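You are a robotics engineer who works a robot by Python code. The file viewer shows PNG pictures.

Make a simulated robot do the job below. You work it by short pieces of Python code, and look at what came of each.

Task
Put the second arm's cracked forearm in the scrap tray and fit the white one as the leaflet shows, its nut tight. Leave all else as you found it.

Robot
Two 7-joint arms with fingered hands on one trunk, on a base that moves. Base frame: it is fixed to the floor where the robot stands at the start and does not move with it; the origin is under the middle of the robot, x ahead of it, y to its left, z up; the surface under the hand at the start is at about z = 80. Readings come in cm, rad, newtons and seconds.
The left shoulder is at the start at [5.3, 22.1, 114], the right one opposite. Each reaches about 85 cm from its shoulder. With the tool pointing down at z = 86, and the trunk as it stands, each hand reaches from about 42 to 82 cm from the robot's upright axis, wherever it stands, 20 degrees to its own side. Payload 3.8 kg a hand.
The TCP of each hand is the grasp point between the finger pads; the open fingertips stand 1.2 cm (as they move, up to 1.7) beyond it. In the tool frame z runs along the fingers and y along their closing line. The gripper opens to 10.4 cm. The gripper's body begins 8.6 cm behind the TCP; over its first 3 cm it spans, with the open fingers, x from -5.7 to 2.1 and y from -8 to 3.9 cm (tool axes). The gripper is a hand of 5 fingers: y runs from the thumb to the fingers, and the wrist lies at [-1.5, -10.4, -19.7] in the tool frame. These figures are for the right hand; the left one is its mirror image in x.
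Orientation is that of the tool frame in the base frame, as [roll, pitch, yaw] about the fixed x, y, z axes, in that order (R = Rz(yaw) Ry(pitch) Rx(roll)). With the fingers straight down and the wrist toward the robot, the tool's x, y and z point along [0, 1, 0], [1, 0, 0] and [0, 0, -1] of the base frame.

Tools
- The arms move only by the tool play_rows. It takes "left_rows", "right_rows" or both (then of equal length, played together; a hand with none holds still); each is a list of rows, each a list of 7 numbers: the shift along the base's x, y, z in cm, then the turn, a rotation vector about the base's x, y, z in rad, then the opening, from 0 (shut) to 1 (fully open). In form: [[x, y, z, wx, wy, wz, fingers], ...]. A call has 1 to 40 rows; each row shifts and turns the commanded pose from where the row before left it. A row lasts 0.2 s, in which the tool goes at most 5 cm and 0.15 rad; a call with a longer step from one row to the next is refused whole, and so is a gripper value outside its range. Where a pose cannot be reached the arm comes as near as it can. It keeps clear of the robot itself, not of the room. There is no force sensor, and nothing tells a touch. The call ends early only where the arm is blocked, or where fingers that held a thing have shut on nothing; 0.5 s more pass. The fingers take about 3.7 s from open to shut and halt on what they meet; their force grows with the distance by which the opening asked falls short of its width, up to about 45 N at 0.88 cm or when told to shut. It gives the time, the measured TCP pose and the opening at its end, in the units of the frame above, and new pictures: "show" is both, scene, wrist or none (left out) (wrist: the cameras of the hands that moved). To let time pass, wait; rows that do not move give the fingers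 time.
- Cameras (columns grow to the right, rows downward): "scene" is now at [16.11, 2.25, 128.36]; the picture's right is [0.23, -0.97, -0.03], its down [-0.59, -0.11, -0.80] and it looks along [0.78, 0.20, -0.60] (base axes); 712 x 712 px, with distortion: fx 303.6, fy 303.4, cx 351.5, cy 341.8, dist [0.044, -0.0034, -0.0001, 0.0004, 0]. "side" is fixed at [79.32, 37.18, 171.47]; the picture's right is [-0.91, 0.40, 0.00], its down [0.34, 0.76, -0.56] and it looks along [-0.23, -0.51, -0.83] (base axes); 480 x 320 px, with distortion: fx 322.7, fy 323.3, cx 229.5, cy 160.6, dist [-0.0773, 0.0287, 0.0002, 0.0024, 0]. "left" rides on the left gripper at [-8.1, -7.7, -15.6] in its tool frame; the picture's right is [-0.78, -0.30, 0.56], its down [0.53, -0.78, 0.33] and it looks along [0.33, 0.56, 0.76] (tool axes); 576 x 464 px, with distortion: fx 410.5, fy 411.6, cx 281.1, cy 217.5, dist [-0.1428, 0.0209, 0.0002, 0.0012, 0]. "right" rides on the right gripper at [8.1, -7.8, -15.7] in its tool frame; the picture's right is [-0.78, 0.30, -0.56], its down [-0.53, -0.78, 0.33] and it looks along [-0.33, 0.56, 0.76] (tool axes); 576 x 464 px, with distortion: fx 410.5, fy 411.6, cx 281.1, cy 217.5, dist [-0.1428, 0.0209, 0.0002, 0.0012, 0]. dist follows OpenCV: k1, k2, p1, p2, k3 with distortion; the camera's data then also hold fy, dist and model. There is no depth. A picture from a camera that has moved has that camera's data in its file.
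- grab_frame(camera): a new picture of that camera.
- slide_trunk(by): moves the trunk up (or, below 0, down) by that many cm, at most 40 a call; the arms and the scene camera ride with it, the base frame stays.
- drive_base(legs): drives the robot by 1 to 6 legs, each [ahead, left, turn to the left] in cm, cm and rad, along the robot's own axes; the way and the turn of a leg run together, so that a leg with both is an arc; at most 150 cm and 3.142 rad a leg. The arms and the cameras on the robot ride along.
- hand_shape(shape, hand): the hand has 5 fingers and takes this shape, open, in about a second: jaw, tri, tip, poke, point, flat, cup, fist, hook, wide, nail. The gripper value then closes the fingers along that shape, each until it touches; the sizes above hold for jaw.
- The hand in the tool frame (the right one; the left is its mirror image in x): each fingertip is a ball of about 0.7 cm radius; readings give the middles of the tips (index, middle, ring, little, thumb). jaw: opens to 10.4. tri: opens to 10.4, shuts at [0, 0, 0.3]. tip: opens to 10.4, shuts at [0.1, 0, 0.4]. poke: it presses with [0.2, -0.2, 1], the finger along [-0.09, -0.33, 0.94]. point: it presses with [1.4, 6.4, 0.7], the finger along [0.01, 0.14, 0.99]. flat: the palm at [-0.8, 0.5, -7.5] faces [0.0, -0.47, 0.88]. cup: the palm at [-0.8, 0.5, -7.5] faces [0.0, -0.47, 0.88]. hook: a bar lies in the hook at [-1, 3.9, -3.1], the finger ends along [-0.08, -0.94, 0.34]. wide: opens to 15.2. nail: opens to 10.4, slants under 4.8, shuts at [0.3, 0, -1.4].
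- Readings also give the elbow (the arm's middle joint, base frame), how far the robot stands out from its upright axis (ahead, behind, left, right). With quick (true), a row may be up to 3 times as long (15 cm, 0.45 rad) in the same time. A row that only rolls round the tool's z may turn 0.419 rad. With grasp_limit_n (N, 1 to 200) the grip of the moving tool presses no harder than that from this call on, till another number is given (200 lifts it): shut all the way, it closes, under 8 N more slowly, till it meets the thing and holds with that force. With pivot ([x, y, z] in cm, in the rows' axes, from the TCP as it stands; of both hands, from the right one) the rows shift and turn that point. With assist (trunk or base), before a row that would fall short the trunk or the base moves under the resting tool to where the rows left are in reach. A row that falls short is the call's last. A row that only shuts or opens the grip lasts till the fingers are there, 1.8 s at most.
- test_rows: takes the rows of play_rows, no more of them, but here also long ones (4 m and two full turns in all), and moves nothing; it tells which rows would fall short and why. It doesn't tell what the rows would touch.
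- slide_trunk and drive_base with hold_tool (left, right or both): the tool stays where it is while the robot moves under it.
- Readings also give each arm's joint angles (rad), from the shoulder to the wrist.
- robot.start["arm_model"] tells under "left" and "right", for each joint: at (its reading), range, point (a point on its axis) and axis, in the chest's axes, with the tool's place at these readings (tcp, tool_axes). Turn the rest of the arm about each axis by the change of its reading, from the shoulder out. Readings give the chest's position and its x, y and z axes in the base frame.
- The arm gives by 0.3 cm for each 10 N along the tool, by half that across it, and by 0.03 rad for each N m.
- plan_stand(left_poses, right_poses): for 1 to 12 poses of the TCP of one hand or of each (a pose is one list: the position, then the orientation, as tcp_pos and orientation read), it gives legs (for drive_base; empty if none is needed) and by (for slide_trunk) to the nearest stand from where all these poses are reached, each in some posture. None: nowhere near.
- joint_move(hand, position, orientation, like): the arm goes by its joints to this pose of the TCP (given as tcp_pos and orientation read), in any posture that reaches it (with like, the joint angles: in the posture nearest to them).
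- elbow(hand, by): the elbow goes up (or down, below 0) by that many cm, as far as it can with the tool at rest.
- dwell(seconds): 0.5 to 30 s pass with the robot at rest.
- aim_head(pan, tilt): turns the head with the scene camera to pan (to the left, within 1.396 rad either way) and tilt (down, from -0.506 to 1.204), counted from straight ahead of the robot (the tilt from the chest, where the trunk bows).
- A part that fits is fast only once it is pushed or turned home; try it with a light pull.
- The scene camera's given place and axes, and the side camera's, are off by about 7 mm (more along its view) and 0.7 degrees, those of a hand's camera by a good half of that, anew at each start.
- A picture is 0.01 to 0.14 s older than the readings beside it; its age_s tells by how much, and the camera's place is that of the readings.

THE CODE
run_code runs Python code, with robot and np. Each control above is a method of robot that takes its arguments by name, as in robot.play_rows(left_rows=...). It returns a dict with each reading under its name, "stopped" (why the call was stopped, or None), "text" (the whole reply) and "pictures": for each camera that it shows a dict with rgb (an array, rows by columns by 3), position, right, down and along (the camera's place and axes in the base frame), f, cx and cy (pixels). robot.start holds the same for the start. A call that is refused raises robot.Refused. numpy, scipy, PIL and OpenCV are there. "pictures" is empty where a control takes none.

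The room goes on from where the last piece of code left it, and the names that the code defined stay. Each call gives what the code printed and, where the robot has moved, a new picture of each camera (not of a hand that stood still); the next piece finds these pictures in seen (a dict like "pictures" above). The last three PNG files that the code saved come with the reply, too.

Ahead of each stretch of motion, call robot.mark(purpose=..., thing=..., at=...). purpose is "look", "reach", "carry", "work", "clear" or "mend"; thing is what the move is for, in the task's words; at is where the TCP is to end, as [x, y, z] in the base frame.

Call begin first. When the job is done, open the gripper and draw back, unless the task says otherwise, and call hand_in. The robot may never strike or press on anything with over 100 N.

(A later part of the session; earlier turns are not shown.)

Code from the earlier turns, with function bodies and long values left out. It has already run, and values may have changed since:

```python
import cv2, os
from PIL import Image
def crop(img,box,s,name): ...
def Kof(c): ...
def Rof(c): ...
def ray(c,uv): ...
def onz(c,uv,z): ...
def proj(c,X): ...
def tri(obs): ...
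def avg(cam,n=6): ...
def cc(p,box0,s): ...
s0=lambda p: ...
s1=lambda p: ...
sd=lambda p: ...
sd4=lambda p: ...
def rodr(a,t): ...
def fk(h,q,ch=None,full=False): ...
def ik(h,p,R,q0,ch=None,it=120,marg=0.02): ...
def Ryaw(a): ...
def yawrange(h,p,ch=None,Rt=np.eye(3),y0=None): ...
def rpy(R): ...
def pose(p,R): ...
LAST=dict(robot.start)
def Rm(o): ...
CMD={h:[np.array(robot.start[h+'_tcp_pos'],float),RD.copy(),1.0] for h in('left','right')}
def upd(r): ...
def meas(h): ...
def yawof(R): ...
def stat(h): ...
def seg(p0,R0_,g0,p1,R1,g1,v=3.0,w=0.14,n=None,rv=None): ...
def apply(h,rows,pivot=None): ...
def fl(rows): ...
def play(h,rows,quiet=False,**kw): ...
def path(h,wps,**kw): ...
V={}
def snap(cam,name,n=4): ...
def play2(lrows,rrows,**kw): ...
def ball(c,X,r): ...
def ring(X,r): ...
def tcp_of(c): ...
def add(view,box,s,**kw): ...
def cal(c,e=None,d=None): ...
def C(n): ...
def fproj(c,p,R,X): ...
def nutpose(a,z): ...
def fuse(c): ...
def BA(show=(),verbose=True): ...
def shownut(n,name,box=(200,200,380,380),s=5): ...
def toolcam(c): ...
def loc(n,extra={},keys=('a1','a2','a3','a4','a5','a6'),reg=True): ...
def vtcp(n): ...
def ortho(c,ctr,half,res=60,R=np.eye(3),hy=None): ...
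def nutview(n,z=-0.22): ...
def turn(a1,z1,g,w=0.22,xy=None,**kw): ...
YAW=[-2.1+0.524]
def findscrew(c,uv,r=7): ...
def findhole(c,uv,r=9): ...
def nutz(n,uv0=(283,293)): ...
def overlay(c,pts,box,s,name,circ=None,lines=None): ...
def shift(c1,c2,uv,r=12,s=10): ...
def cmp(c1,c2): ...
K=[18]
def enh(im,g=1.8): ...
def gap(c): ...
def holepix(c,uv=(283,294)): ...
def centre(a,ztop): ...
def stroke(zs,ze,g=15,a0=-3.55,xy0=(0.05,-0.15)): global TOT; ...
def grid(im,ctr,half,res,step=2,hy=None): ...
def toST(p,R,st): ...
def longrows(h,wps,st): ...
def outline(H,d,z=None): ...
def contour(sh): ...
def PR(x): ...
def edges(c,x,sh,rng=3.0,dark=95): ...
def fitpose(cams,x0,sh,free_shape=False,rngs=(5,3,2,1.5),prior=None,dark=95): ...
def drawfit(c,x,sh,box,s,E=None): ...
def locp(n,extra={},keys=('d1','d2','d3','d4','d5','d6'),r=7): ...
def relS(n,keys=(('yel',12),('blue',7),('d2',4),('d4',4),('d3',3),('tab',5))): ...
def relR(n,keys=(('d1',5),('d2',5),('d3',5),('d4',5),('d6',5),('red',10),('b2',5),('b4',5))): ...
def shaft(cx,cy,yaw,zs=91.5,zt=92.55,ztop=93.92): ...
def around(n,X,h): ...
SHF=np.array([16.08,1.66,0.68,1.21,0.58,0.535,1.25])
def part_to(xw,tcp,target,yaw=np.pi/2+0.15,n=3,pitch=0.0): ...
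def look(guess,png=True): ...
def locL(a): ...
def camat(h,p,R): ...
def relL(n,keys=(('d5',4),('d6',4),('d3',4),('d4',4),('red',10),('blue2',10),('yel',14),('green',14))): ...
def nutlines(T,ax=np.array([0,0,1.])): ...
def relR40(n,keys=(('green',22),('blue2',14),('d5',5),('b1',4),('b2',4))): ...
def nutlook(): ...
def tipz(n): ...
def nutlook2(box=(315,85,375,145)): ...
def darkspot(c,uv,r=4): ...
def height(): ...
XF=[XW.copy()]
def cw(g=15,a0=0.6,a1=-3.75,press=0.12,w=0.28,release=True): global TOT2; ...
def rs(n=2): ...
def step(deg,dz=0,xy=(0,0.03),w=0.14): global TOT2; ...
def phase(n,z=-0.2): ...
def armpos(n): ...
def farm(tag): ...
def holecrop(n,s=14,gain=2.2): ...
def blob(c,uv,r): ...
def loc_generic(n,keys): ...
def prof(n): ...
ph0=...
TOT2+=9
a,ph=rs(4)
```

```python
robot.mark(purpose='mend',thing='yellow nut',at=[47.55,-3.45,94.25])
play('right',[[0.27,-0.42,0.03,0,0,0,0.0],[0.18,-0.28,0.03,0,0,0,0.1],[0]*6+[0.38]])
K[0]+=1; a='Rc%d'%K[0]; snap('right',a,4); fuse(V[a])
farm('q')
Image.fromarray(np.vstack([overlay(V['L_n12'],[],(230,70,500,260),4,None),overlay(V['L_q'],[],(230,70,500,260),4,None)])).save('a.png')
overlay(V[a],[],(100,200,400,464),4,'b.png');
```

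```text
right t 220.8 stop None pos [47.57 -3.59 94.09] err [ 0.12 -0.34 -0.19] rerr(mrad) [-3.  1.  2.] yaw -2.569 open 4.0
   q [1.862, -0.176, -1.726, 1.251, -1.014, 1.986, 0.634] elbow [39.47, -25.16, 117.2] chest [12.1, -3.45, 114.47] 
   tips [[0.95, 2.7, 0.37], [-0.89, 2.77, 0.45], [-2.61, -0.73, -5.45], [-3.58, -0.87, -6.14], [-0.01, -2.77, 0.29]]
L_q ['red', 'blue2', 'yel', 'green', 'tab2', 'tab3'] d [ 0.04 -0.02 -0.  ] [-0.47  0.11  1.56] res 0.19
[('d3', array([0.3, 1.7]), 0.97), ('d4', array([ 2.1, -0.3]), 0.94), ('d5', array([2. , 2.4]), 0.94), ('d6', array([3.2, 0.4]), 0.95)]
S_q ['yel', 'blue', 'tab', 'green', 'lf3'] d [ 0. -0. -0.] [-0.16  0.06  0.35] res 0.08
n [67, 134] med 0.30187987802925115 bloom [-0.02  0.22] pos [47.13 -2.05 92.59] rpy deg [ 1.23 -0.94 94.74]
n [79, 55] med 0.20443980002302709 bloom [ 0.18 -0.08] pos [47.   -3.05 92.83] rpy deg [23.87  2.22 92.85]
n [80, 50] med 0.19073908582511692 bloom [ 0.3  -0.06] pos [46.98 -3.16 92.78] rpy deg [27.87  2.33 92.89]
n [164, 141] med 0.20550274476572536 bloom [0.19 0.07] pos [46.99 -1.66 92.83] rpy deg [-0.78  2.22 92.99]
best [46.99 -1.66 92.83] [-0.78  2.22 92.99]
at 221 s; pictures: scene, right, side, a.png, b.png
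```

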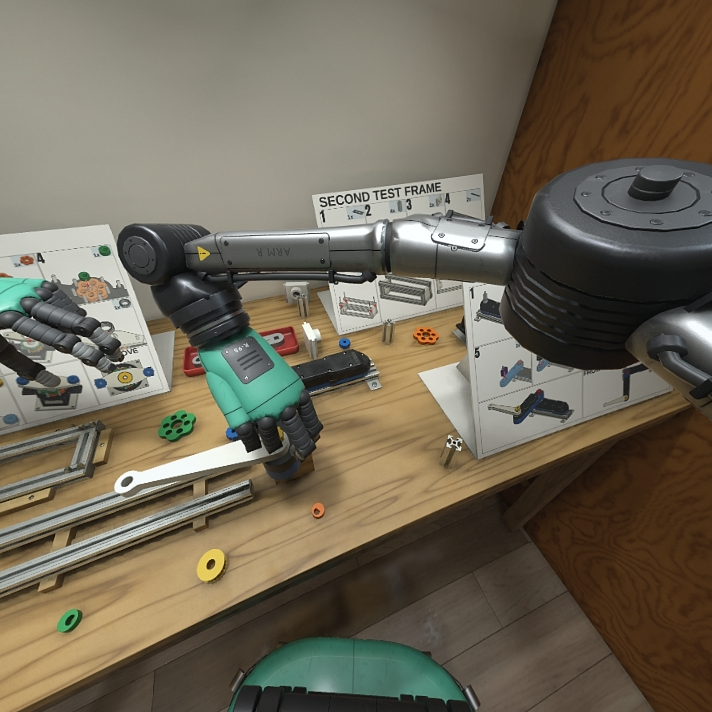

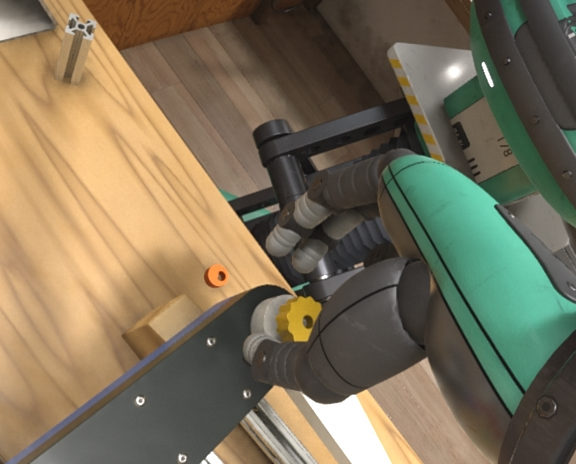

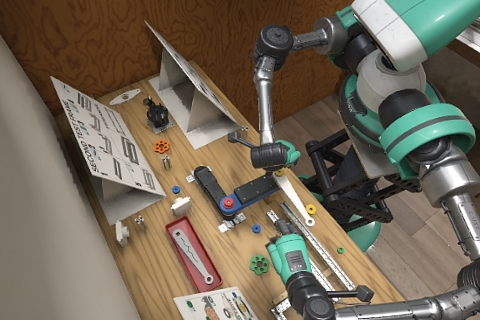

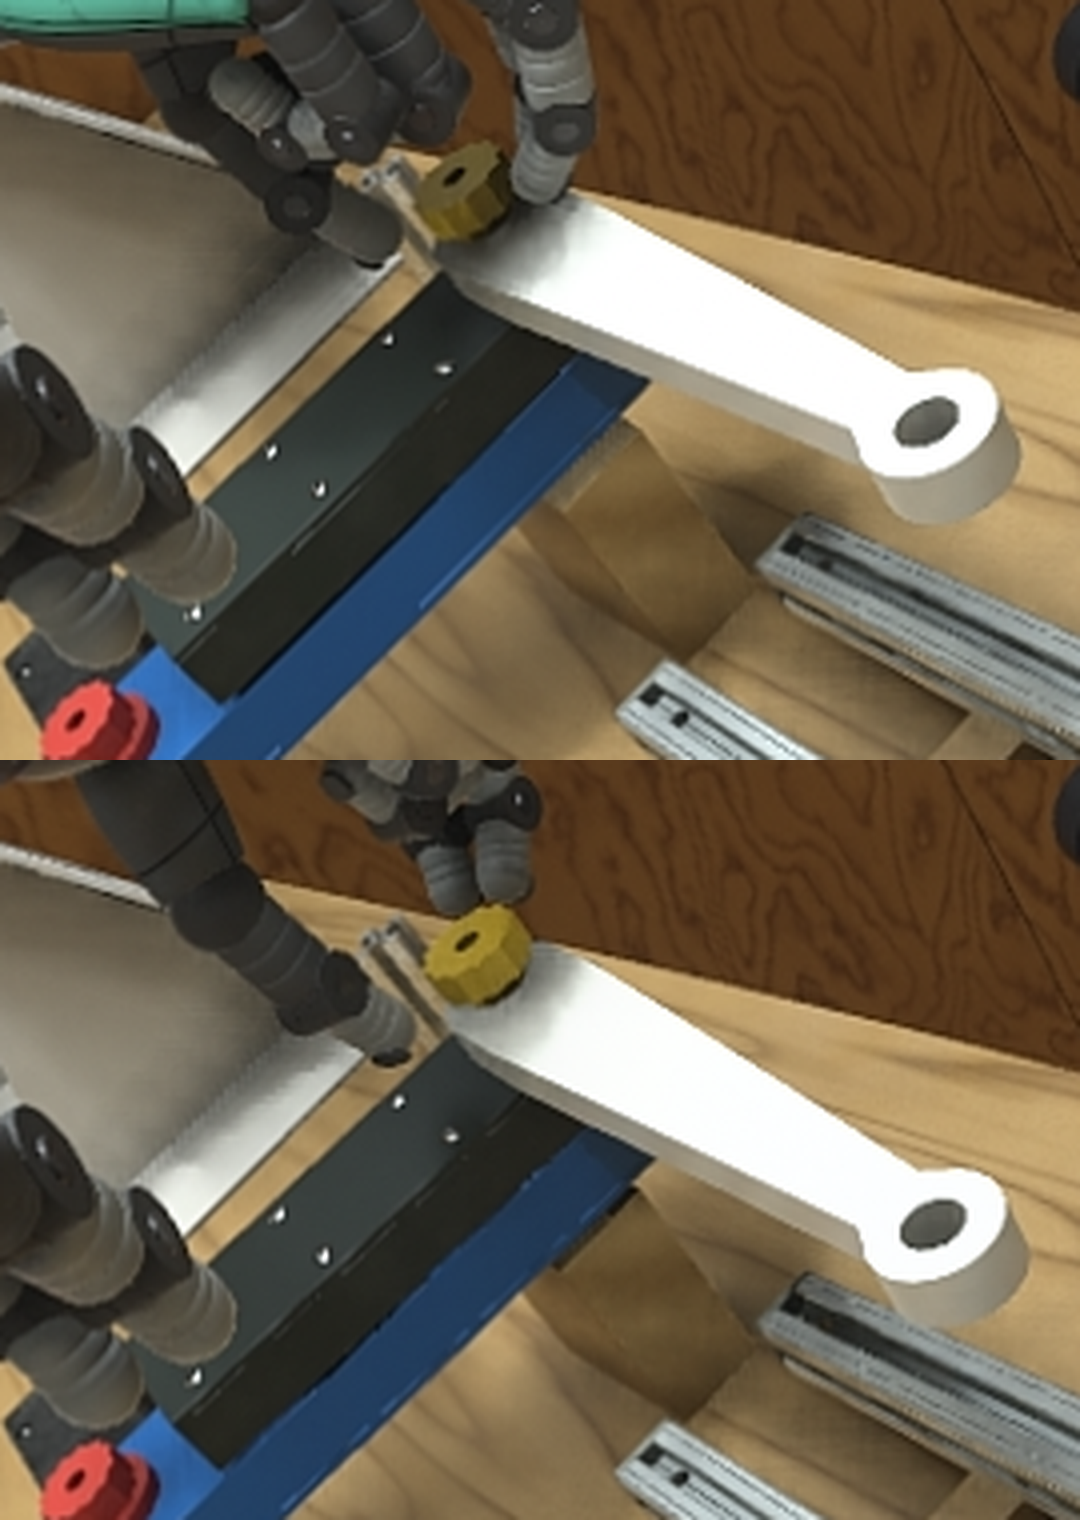

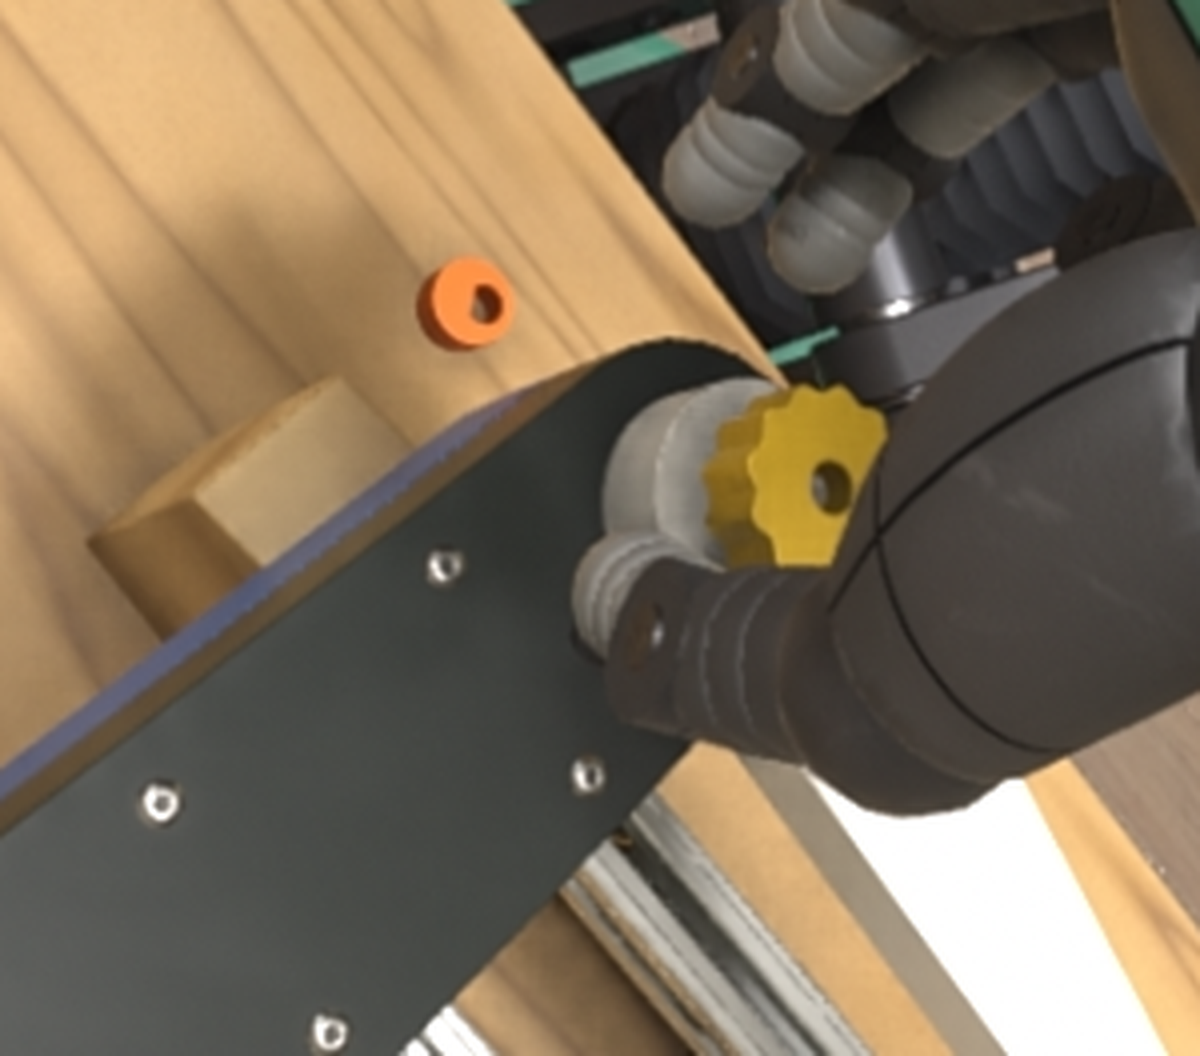

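```python
robot.mark(purpose='mend',thing='yellow nut and upper arm',at=[47.0,-1.62,94.18])
a1=np.radians(-110); p0=CMD['right'][0]; dp=np.array([46.87,-1.5,94.25])-p0; dA=a1-YAW[0]
rows=[[*(dp*f),0,0,dA/5,g] for f,g in zip((0.3,0.3,0.25,0.15,0),(0.38,0.38,0.38,0.36,0.33))]
play('right',rows); YAW[0]=a1
a,_=rs(6); print(tcp_of(V[a])[0],CMD['right'][0],prof(a)); d=centre(a,94.35); print(d)
overlay(V[a],[],(210,220,350,360),5,'a.png');
```

```text
right t 222.3 stop None pos [46.84 -1.67 94.07] err [-0.03 -0.17 -0.18] rerr(mrad) [ 0. -1.  1.] yaw -1.919 open 3.31
   q [1.948, -0.274, -1.77, 1.372, -1.218, 2.007, 0.129] elbow [39.01, -21.98, 119.82] chest [12.14, -3.34, 114.71] 
   tips [[0.93, 2.21, 0.33], [-0.85, 2.23, 0.33], [-2.46, -0.68, -5.71], [-3.6, -0.8, -6.33], [0.03, -1.9, 0.21]]
Rc69 hole [281.51 290.53] [11.3 13.8] phase 7.1 yaw -110.0 world 17.1 amp 6.6
[46.85 -1.59 94.15] [46.87 -1.5  94.25] (np.float64(-0.936317332787766), np.float64(37.479357395172116))
  nut in tool [ 0.09  0.06 -0.2 ] corr [ 0.07 -0.09 -0.  ] [11.3 13.8]
[ 0.07 -0.09]
at 222 s; pictures: scene, right, side, a.png
```

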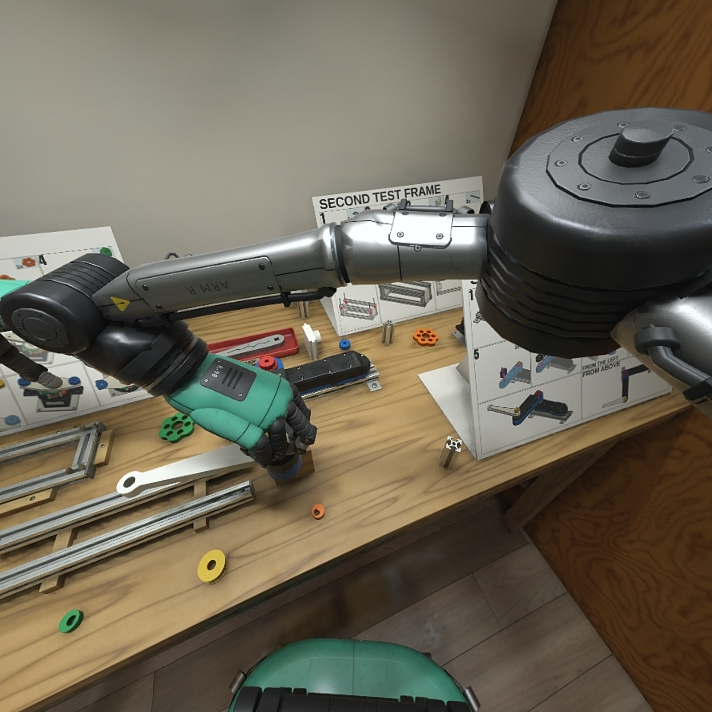

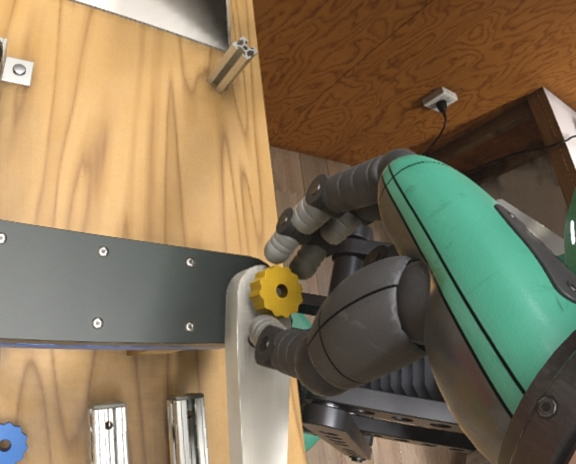

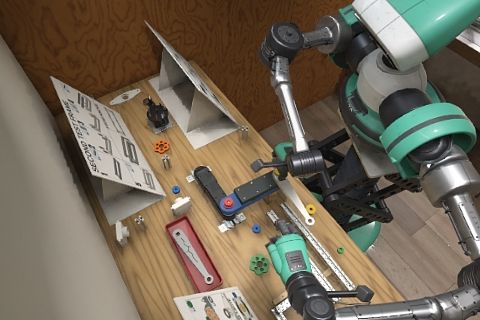

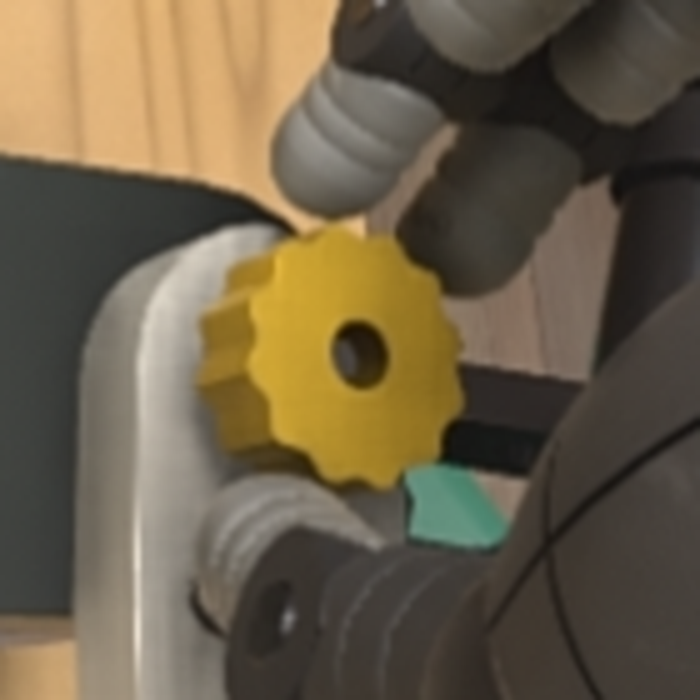

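```python
robot.mark(purpose='mend',thing='upper arm',at=[47.1,-2.7,94.15])
play('right',[[0]*6+[0.0]],grasp_limit_n=13)
t=np.array(LAST['right_fingertips'])
if abs(t[0,1]-t[1,1])<0.35 and abs(t[4,0])<0.25:
    play('right',[[0.045,-0.28,0,0,0,0.005,0]]*4); YAW[0]+=0.02
b,_=rs(8); print(tcp_of(V[b])[0],CMD['right'][0],prof(b))
farm('r')
Image.fromarray(np.hstack([overlay(V[n],[],(210,220,350,360),4,None) for n in(b,'R4')])).save('a.png')
```

```text
right t 224.6 stop None pos [46.8  -1.65 94.09] err [-0.07 -0.15 -0.16] rerr(mrad) [-1.  1. -4.] yaw -1.924 open 1.63
   q [1.948, -0.274, -1.768, 1.372, -1.216, 2.007, 0.133] elbow [38.97, -22.09, 119.71] chest [12.16, -3.34, 114.71] 
   tips [[1.02, 1.66, 0.5], [-0.9, 1.35, 0.36], [-2.46, -0.55, -6.58], [-3.74, -0.61, -7.02], [0.04, -1.81, 0.31]]
right t 225.9 stop None pos [47.11 -2.75 94.11] err [ 0.06 -0.13 -0.14] rerr(mrad) [-3. -1. -1.] yaw -1.901 open 1.66
   q [1.953, -0.237, -1.773, 1.41, -1.232, 2.004, 0.108] elbow [38.74, -23.28, 120.04] chest [12.15, -3.33, 114.71] 
   tips [[0.86, 1.65, 0.54], [-0.9, 1.54, 0.37], [-2.55, -0.36, -6.63], [-3.63, -0.59, -7.14], [0.04, -1.81, 0.31]]
Rc70 hole [280.01 292.52] [11.4 14. ] phase 8.0 yaw -108.8 world 19.2 amp 13.5
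[47.14 -2.74 94.12] [47.05 -2.62 94.25] (np.float64(-0.9291891133532215), np.float64(42.98555457115173))
L_r ['red', 'blue2', 'yel', 'green', 'tab2', 'tab3'] d [ 0.04 -0.02 -0.  ] [-0.49  0.06  1.61] res 0.20
[('d3', array([-0.9, -0.5]), 0.96), ('d4', array([-0.7, -0.1]), 0.96), ('d5', array([-1.4, -0.6]), 0.96), ('d6', array([-1.4, -0.1]), 0.96)]
S_r ['yel', 'blue', 'tab', 'green'] d [-0. -0.  0.] [-0.26 -0.13  0.18] res 0.11
n [150, 117] med 0.16407678034114068 bloom [0.05 0.09] pos [47.24 -2.93 92.81] rpy deg [ 0.62  1.64 97.15]
n [150, 117] med 0.16497335952241102 bloom [0.05 0.09] pos [47.24 -2.93 92.81] rpy deg [ 0.63  1.64 97.15]
n [149, 117] med 0.16540191696613157 bloom [0.05 0.09] pos [47.24 -2.93 92.81] rpy deg [ 0.63  1.64 97.15]
n [149, 117] med 0.16698707454412784 bloom [0.05 0.09] pos [47.24 -2.93 92.81] rpy deg [ 0.66  1.64 97.15]
best [47.24 -2.93 92.81] [ 0.62  1.64 97.15]
at 226 s; pictures: scene, right, side, a.png
```

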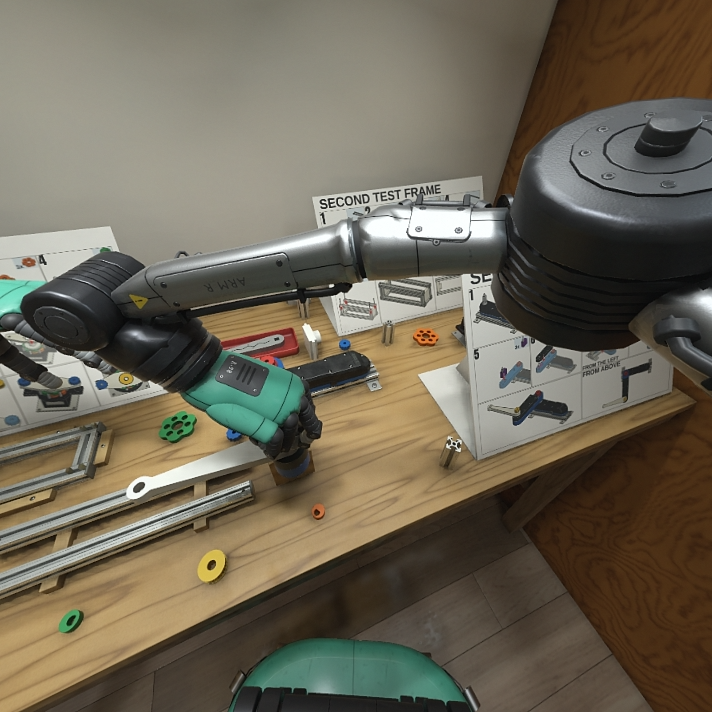

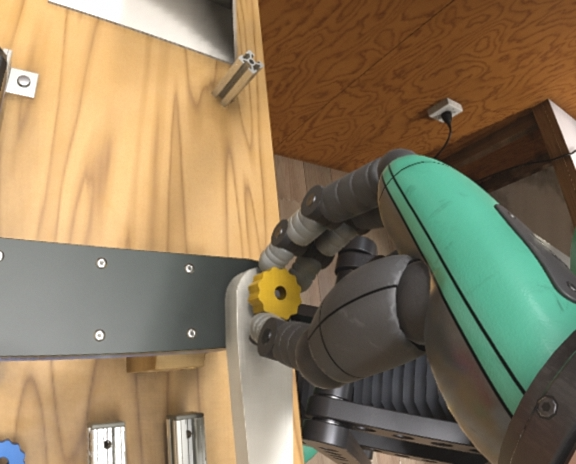

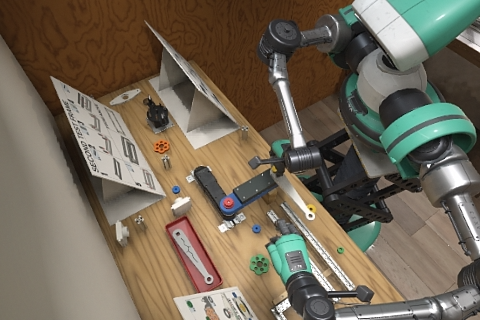

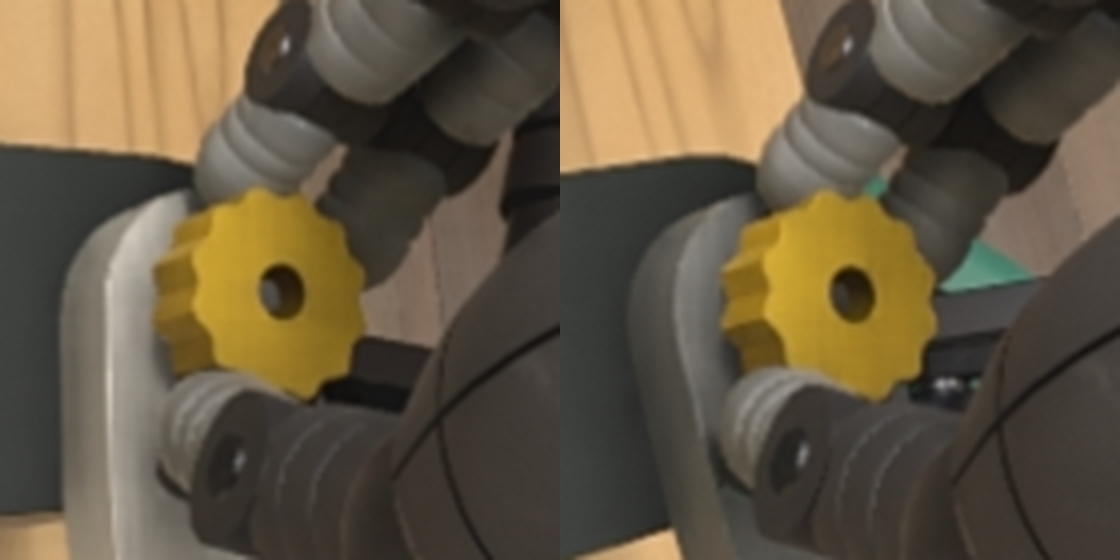

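```python
robot.mark(purpose='work',thing='yellow nut',at=[47.13,-2.7,94.15])
def step2(deg,g,xy,**kw):
    global TOT2
    turn(YAW[0]-np.radians(deg),CMD['right'][0][2],g,w=0.07,xy=xy,quiet=True,**kw); TOT2+=deg
    a,ph=rs(4); print('   ',np.array(LAST['right_fingertips'])[[0,1,4]].tolist(),tcp_of(V[a])[0],LAST['right_opening']); return a
a=step2(8,0.125,(-0.06,0.06),grasp_limit_n=30)
farm('s')
Image.fromarray(np.hstack([overlay(V[n],[],(210,220,350,360),4,None) for n in('Rc70',a)])).save('a.png')
```

```text
Rc71 hole [281.63 293.22] [11.4 14. ] phase 15.1 yaw -116.9 world 18.2 amp 20.2
    [[0.9, 1.5, 0.36], [-0.9, 1.54, 0.37], [-0.22, -1.67, 0.3]] [47.12 -2.76 94.24] 1.55
L_s ['red', 'blue2', 'yel', 'green', 'tab2', 'tab3'] d [ 0.04 -0.03 -0.01] [-0.52 -0.18  1.39] res 0.23
[('d3', array([-0.8, -0.2]), 0.98), ('d4', array([-0.2, -0.6]), 0.96), ('d5', array([-0.9, -0.7]), 0.95), ('d6', array([-0.7, -0.6]), 0.92)]
S_s ['yel', 'blue', 'tab', 'green', 'lf3'] d [-0.   -0.01  0.  ] [-0.38 -0.02  0.13] res 0.11
n [146, 120] med 0.18328952222219042 bloom [0.08 0.06] pos [47.13 -2.77 92.94] rpy deg [ 0.19  0.77 95.17]
n [146, 121] med 0.18074926761354157 bloom [0.08 0.06] pos [47.13 -2.77 92.94] rpy deg [ 0.2   0.76 95.17]
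n [146, 120] med 0.18038798178083573 bloom [0.08 0.06] pos [47.13 -2.77 92.94] rpy deg [ 0.2   0.77 95.17]
n [146, 120] med 0.18529625951451748 bloom [0.08 0.06] pos [47.13 -2.77 92.94] rpy deg [ 0.23  0.77 95.17]
best [47.13 -2.77 92.94] [ 0.2   0.76 95.17]
at 227 s; pictures: scene, right, side, a.png
```

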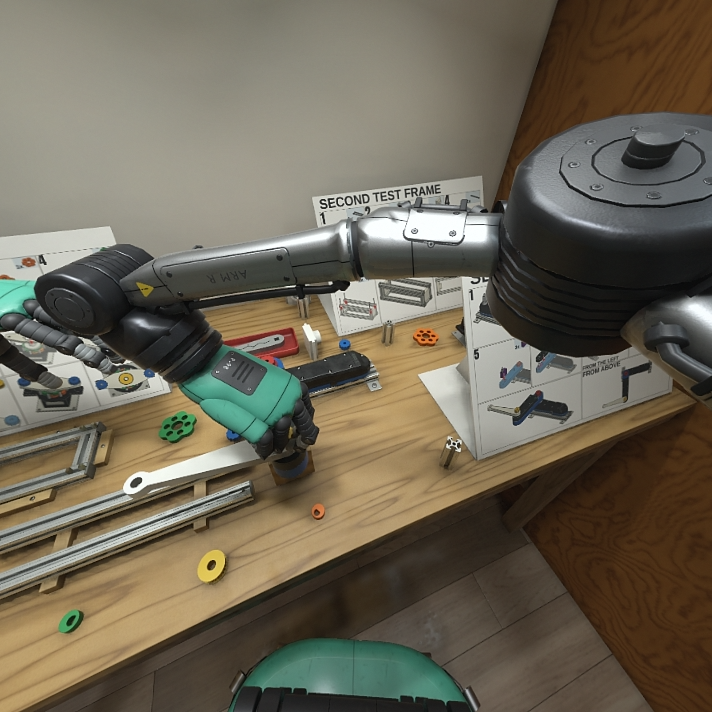

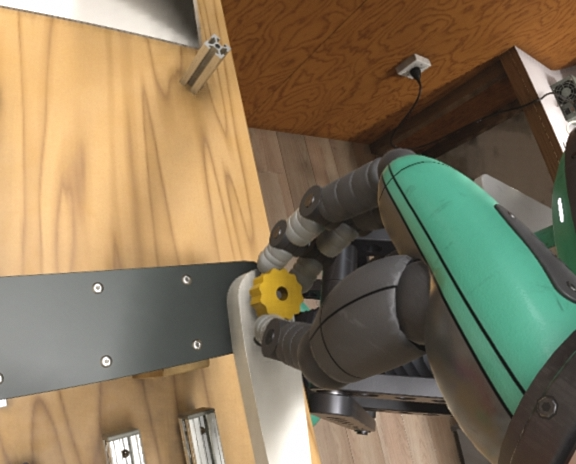

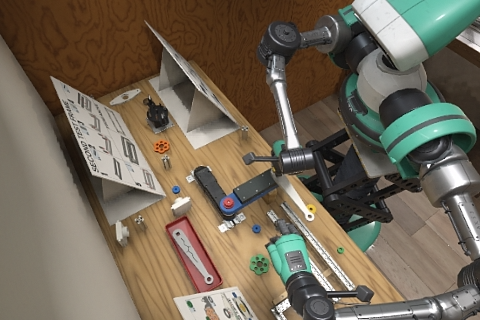

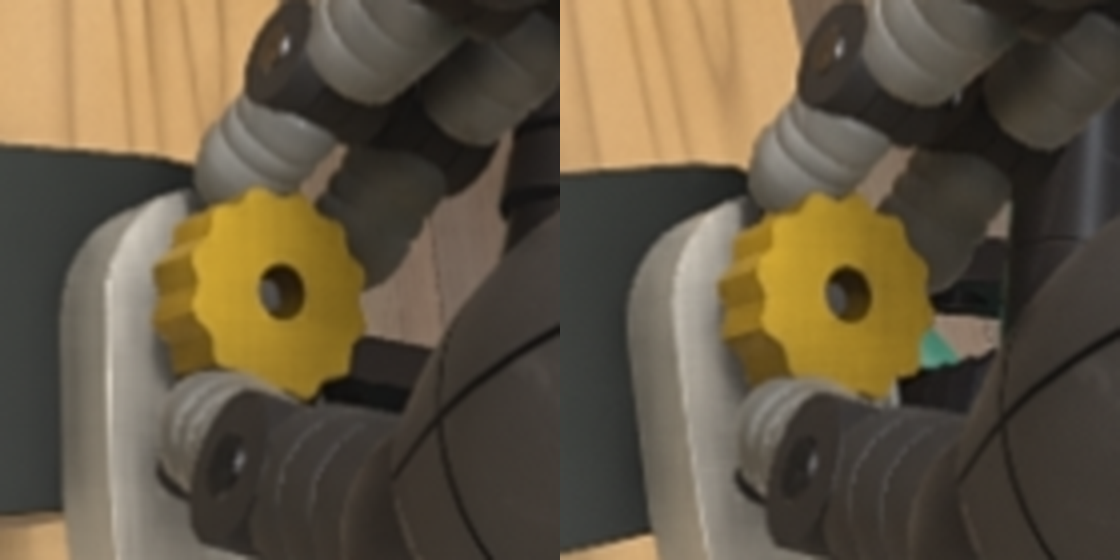

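```python
def step2(deg,g,xy,dz=0,**kw):
    global TOT2
    turn(YAW[0]-np.radians(deg),CMD['right'][0][2]+dz,g,w=0.07,xy=xy,quiet=True,**kw); TOT2+=deg
    a,ph=rs(4); print('   ',np.array(LAST['right_fingertips'])[[0,1,4]].tolist(),tcp_of(V[a])[0],LAST['right_opening']); return a
a=step2(13,0.125,(-0.08,0.08),dz=-0.1)
farm('t')
Image.fromarray(np.hstack([overlay(V[n],[],(210,220,350,360),4,None) for n in('Rc71',a)])).save('a.png')
```

```text
Rc72 hole [283.43 294.61] [11.2 14.2] phase 25.6 yaw -129.3 world 16.3 amp 15.7
    [[1.05, 1.33, 0.42], [-0.9, 1.54, 0.37], [-0.29, -1.73, 0.25]] [47.04 -2.61 94.11] 1.58
L_t ['red', 'blue2', 'yel', 'green', 'tab2', 'tab3'] d [ 0.04 -0.03  0.  ] [-0.56 -0.19  1.41] res 0.18
[('d3', array([-0.2,  0.2]), 0.93), ('d4', array([ 0.3, -0.1]), 0.99), ('d5', array([0.1, 0.2]), 0.95), ('d6', array([0.5, 0.2]), 0.96)]
S_t ['yel', 'blue', 'tab', 'green', 'lf3'] d [ 0.   -0.   -0.01] [-0.41  0.04  0.66] res 0.14
n [83, 53] med 0.35552077531799886 bloom [0.1  0.01] pos [47.08 -3.46 92.75] rpy deg [45.16  2.51 95.14]
n [144, 124] med 0.16387796947068112 bloom [0.1  0.08] pos [47.09 -2.62 92.84] rpy deg [-0.04 -0.12 93.91]
n [145, 124] med 0.15858576833448143 bloom [0.1  0.08] pos [47.09 -2.62 92.84] rpy deg [-0.04 -0.12 93.9 ]
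n [50, 50] med 0.5882279153437268 bloom [ 0.65 -0.7 ] pos [47.49 -2.87 92.86] rpy deg [-2.15  2.42 98.44]
best [47.09 -2.62 92.84] [-0.04 -0.12 93.9 ]
at 228 s; pictures: scene, right, side, a.png
```

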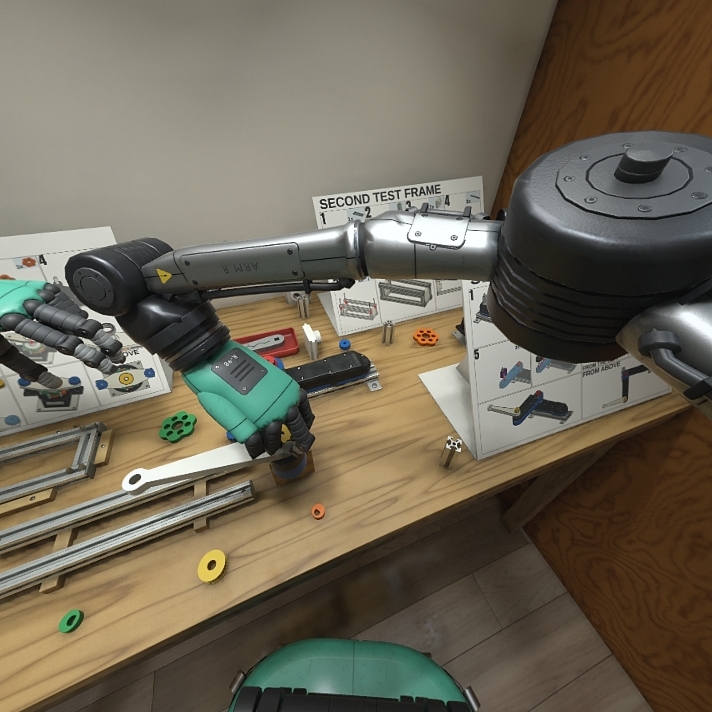

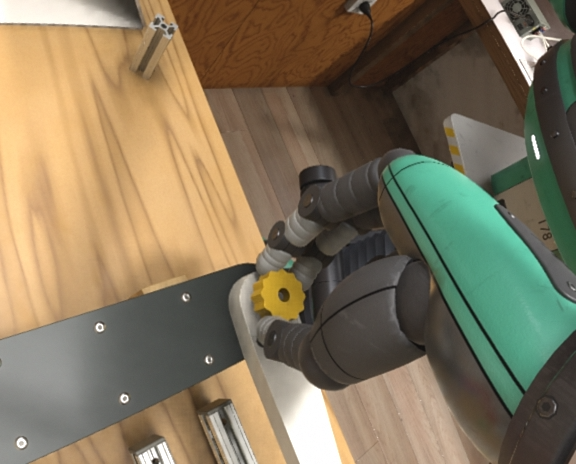

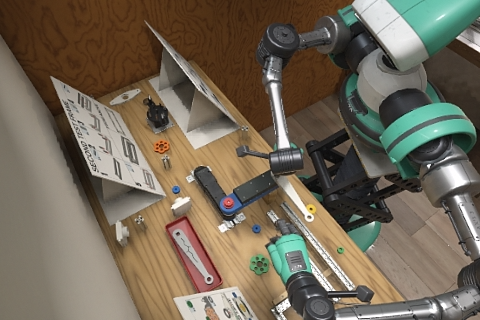

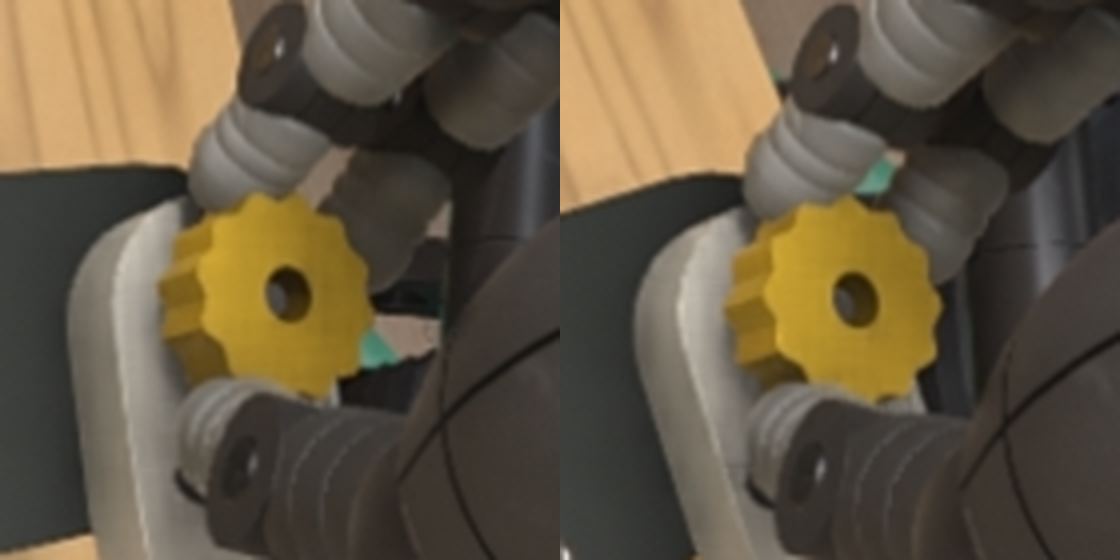

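```python
ns=[]
for i in range(2):
    a=step2(12,0.125,(-0.08,0.04)); ns.append(a)
    t=np.array(LAST['right_fingertips']); h=holepix(V[a],(283,292))[0]
    if abs(t[4,0])>0.6 or h[0]>287: break
farm('u')
Image.fromarray(np.hstack([overlay(V[n],[],(210,220,350,360),4,None) for n in ns])).save('a.png')
```

```text
Rc73 hole [290.52 280.45] [14.5 17.9] phase 16.8 yaw -141.7 world 25.0 amp 0.7
    [[0.73, 0.73, 0.19], [-1.04, 0.84, 0.2], [0.95, -0.23, -0.17]] [47.1  -2.86 94.28] 1.46
L_u ['red', 'blue2', 'yel', 'green', 'tab2', 'tab3'] d [ 0.04 -0.02  0.01] [-0.5  -0.31  1.3 ] res 0.13
[('d3', array([1.1, 3.1]), 0.98), ('d4', array([3.1, 0.7]), 0.95), ('d5', array([3.2, 3. ]), 0.94), ('d6', array([4.4, 1. ]), 0.91)]
S_u ['yel', 'blue', 'tab', 'green', 'lf3'] d [ 0.   -0.01 -0.  ] [-0.2   0.    0.34] res 0.16
n [41, 59] med 0.5595671260819312 bloom [0.35 0.01] pos [47.45 -2.53 92.66] rpy deg [-2.42  1.4  97.76]
n [74, 75] med 0.15295151891746994 bloom [1.05 1.13] pos [47.05 -3.15 92.78] rpy deg [ 5.94  1.52 91.81]
n [71, 61] med 0.17471903133422959 bloom [0.93 0.06] pos [46.99 -3.38 92.59] rpy deg [10.24  1.62 91.88]
n [41, 23] med 0.20102918271860332 bloom [-0.   -0.05] pos [47.17 -1.39 94.28] rpy deg [-28.75  15.57  98.93]
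best [47.05 -3.15 92.78] [ 5.94  1.52 91.81]
at 230 s; pictures: scene, right, side, a.png
```

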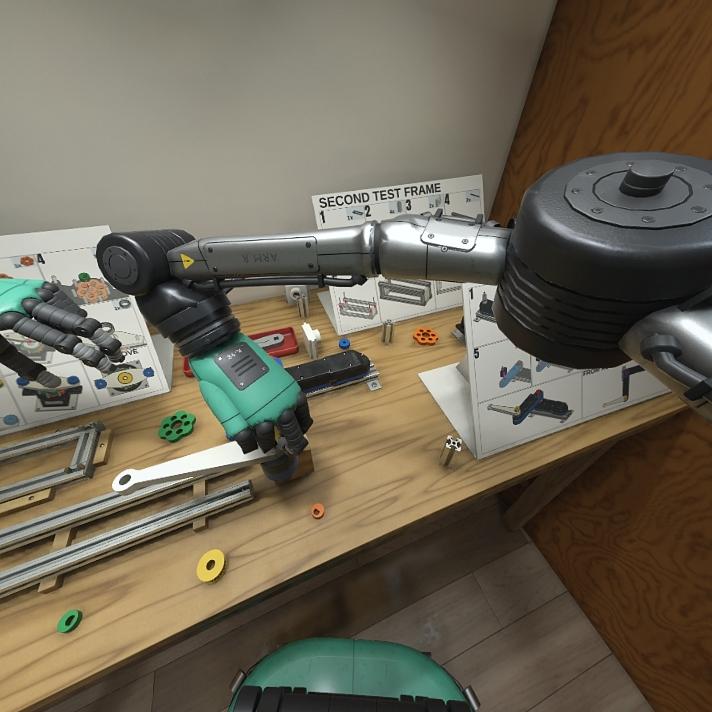

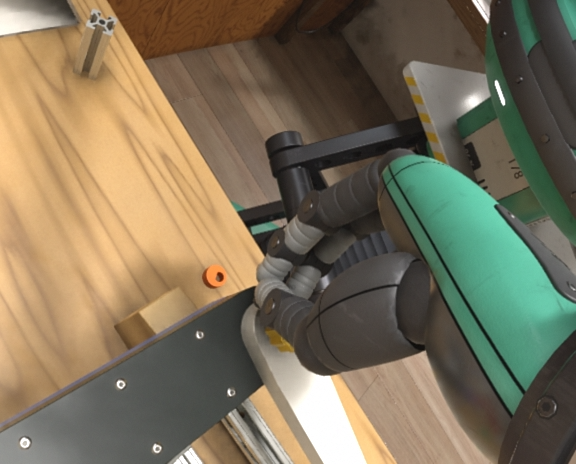

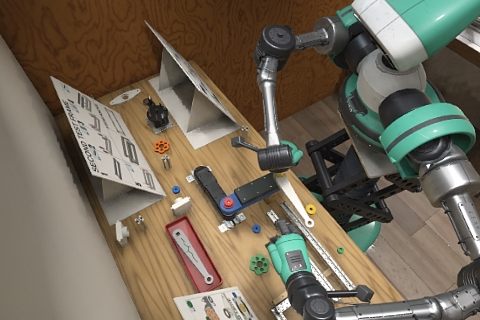

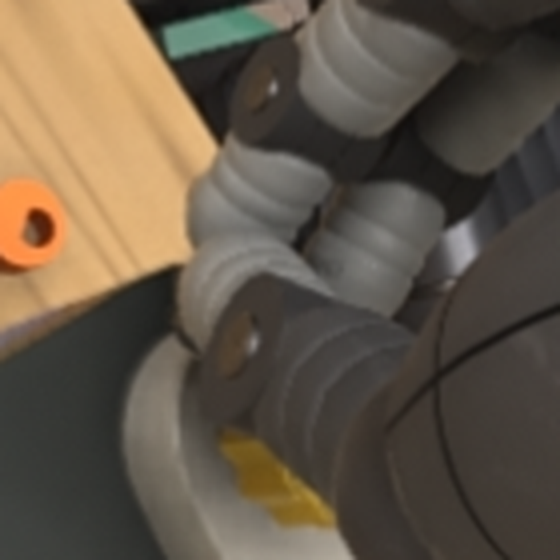

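```python
robot.mark(purpose='mend',thing='yellow nut',at=[47.75,-3.6,94.25])
play('right',[[0.36,-0.46,0.05,0,0,0,0.125],[0.28,-0.35,0.05,0,0,0,0.16],[0]*6+[0.38]],grasp_limit_n=12)
K[0]+=1; a='Rc%d'%K[0]; snap('right',a,4); fuse(V[a])
def farm(tag,y0=-2.75):
    a,b='L_'+tag,'S_'+tag
    snap('left',a,4); snap('scene',b,4); armpos(a); relS(b,keys=(('yel',12),('blue',7),('tab',5),('green',16),('lf3',8)))
    best=None
    for dy in(0,-0.02,0.02):
        x0=np.r_[47.15-(y0+2.7)*0.13,y0,92.8,0,0.03,np.radians(96.3)-(y0+2.7)/16+dy]
        xx,_,E=fitpose([C(a),C(b)],x0,SHF,rngs=(6,4,3,2,1.5),prior=(x0,np.array([.3,.3,.2,.03,.05,.05])))
        sc=sum(len(e[0]) for e in E)
        if best is None or sc>best[0]: best=(sc,xx)
    XF[0]=best[1]; print('best',best[1][:3],np.degrees(best[1][3:]))
farm('v',-1.5)
Image.fromarray(np.vstack([overlay(V['L_n12'],[],(230,70,500,260),4,None),overlay(V['L_v'],[],(230,70,500,260),4,None)])).save('a.png')
```

```text
right t 231.2 stop None pos [47.82 -3.53 94.29] err [ 0.12 -0.09  0.04] rerr(mrad) [-3.  1.  2.] yaw -2.474 open 4.06
   q [1.878, -0.192, -1.74, 1.251, -1.042, 2.0, 0.543] elbow [39.16, -24.52, 118.21] chest [12.07, -3.26, 114.56] 
   tips [[0.8, 2.62, 0.38], [-0.93, 2.65, 0.34], [-2.49, -0.69, -5.57], [-3.64, -0.86, -6.15], [0.05, -2.82, 0.36]]
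L_v ['red', 'blue2', 'yel', 'green', 'tab2', 'tab3'] d [ 0.03 -0.02  0.01] [-0.83 -0.13  0.87] res 0.13
[('d3', array([1.1, 2.2]), 0.96), ('d4', array([2.5, 0.6]), 0.97), ('d5', array([2.3, 2.4]), 0.95), ('d6', array([3.5, 1. ]), 0.96)]
S_v ['yel', 'blue', 'tab', 'green', 'lf3'] d [-0.   -0.01 -0.  ] [-0.37  0.07  0.35] res 0.11
n [167, 145] med 0.18402026850602818 bloom [0.17 0.08] pos [47.05 -1.7  92.78] rpy deg [-0.53  1.72 92.94]
n [167, 145] med 0.18479168865839848 bloom [0.17 0.08] pos [47.05 -1.7  92.78] rpy deg [-0.54  1.73 92.94]
n [167, 145] med 0.1850113457330254 bloom [0.17 0.08] pos [47.05 -1.7  92.78] rpy deg [-0.54  1.73 92.94]
best [47.05 -1.7  92.78] [-0.53  1.72 92.94]
at 231 s; pictures: scene, right, side, a.png
```

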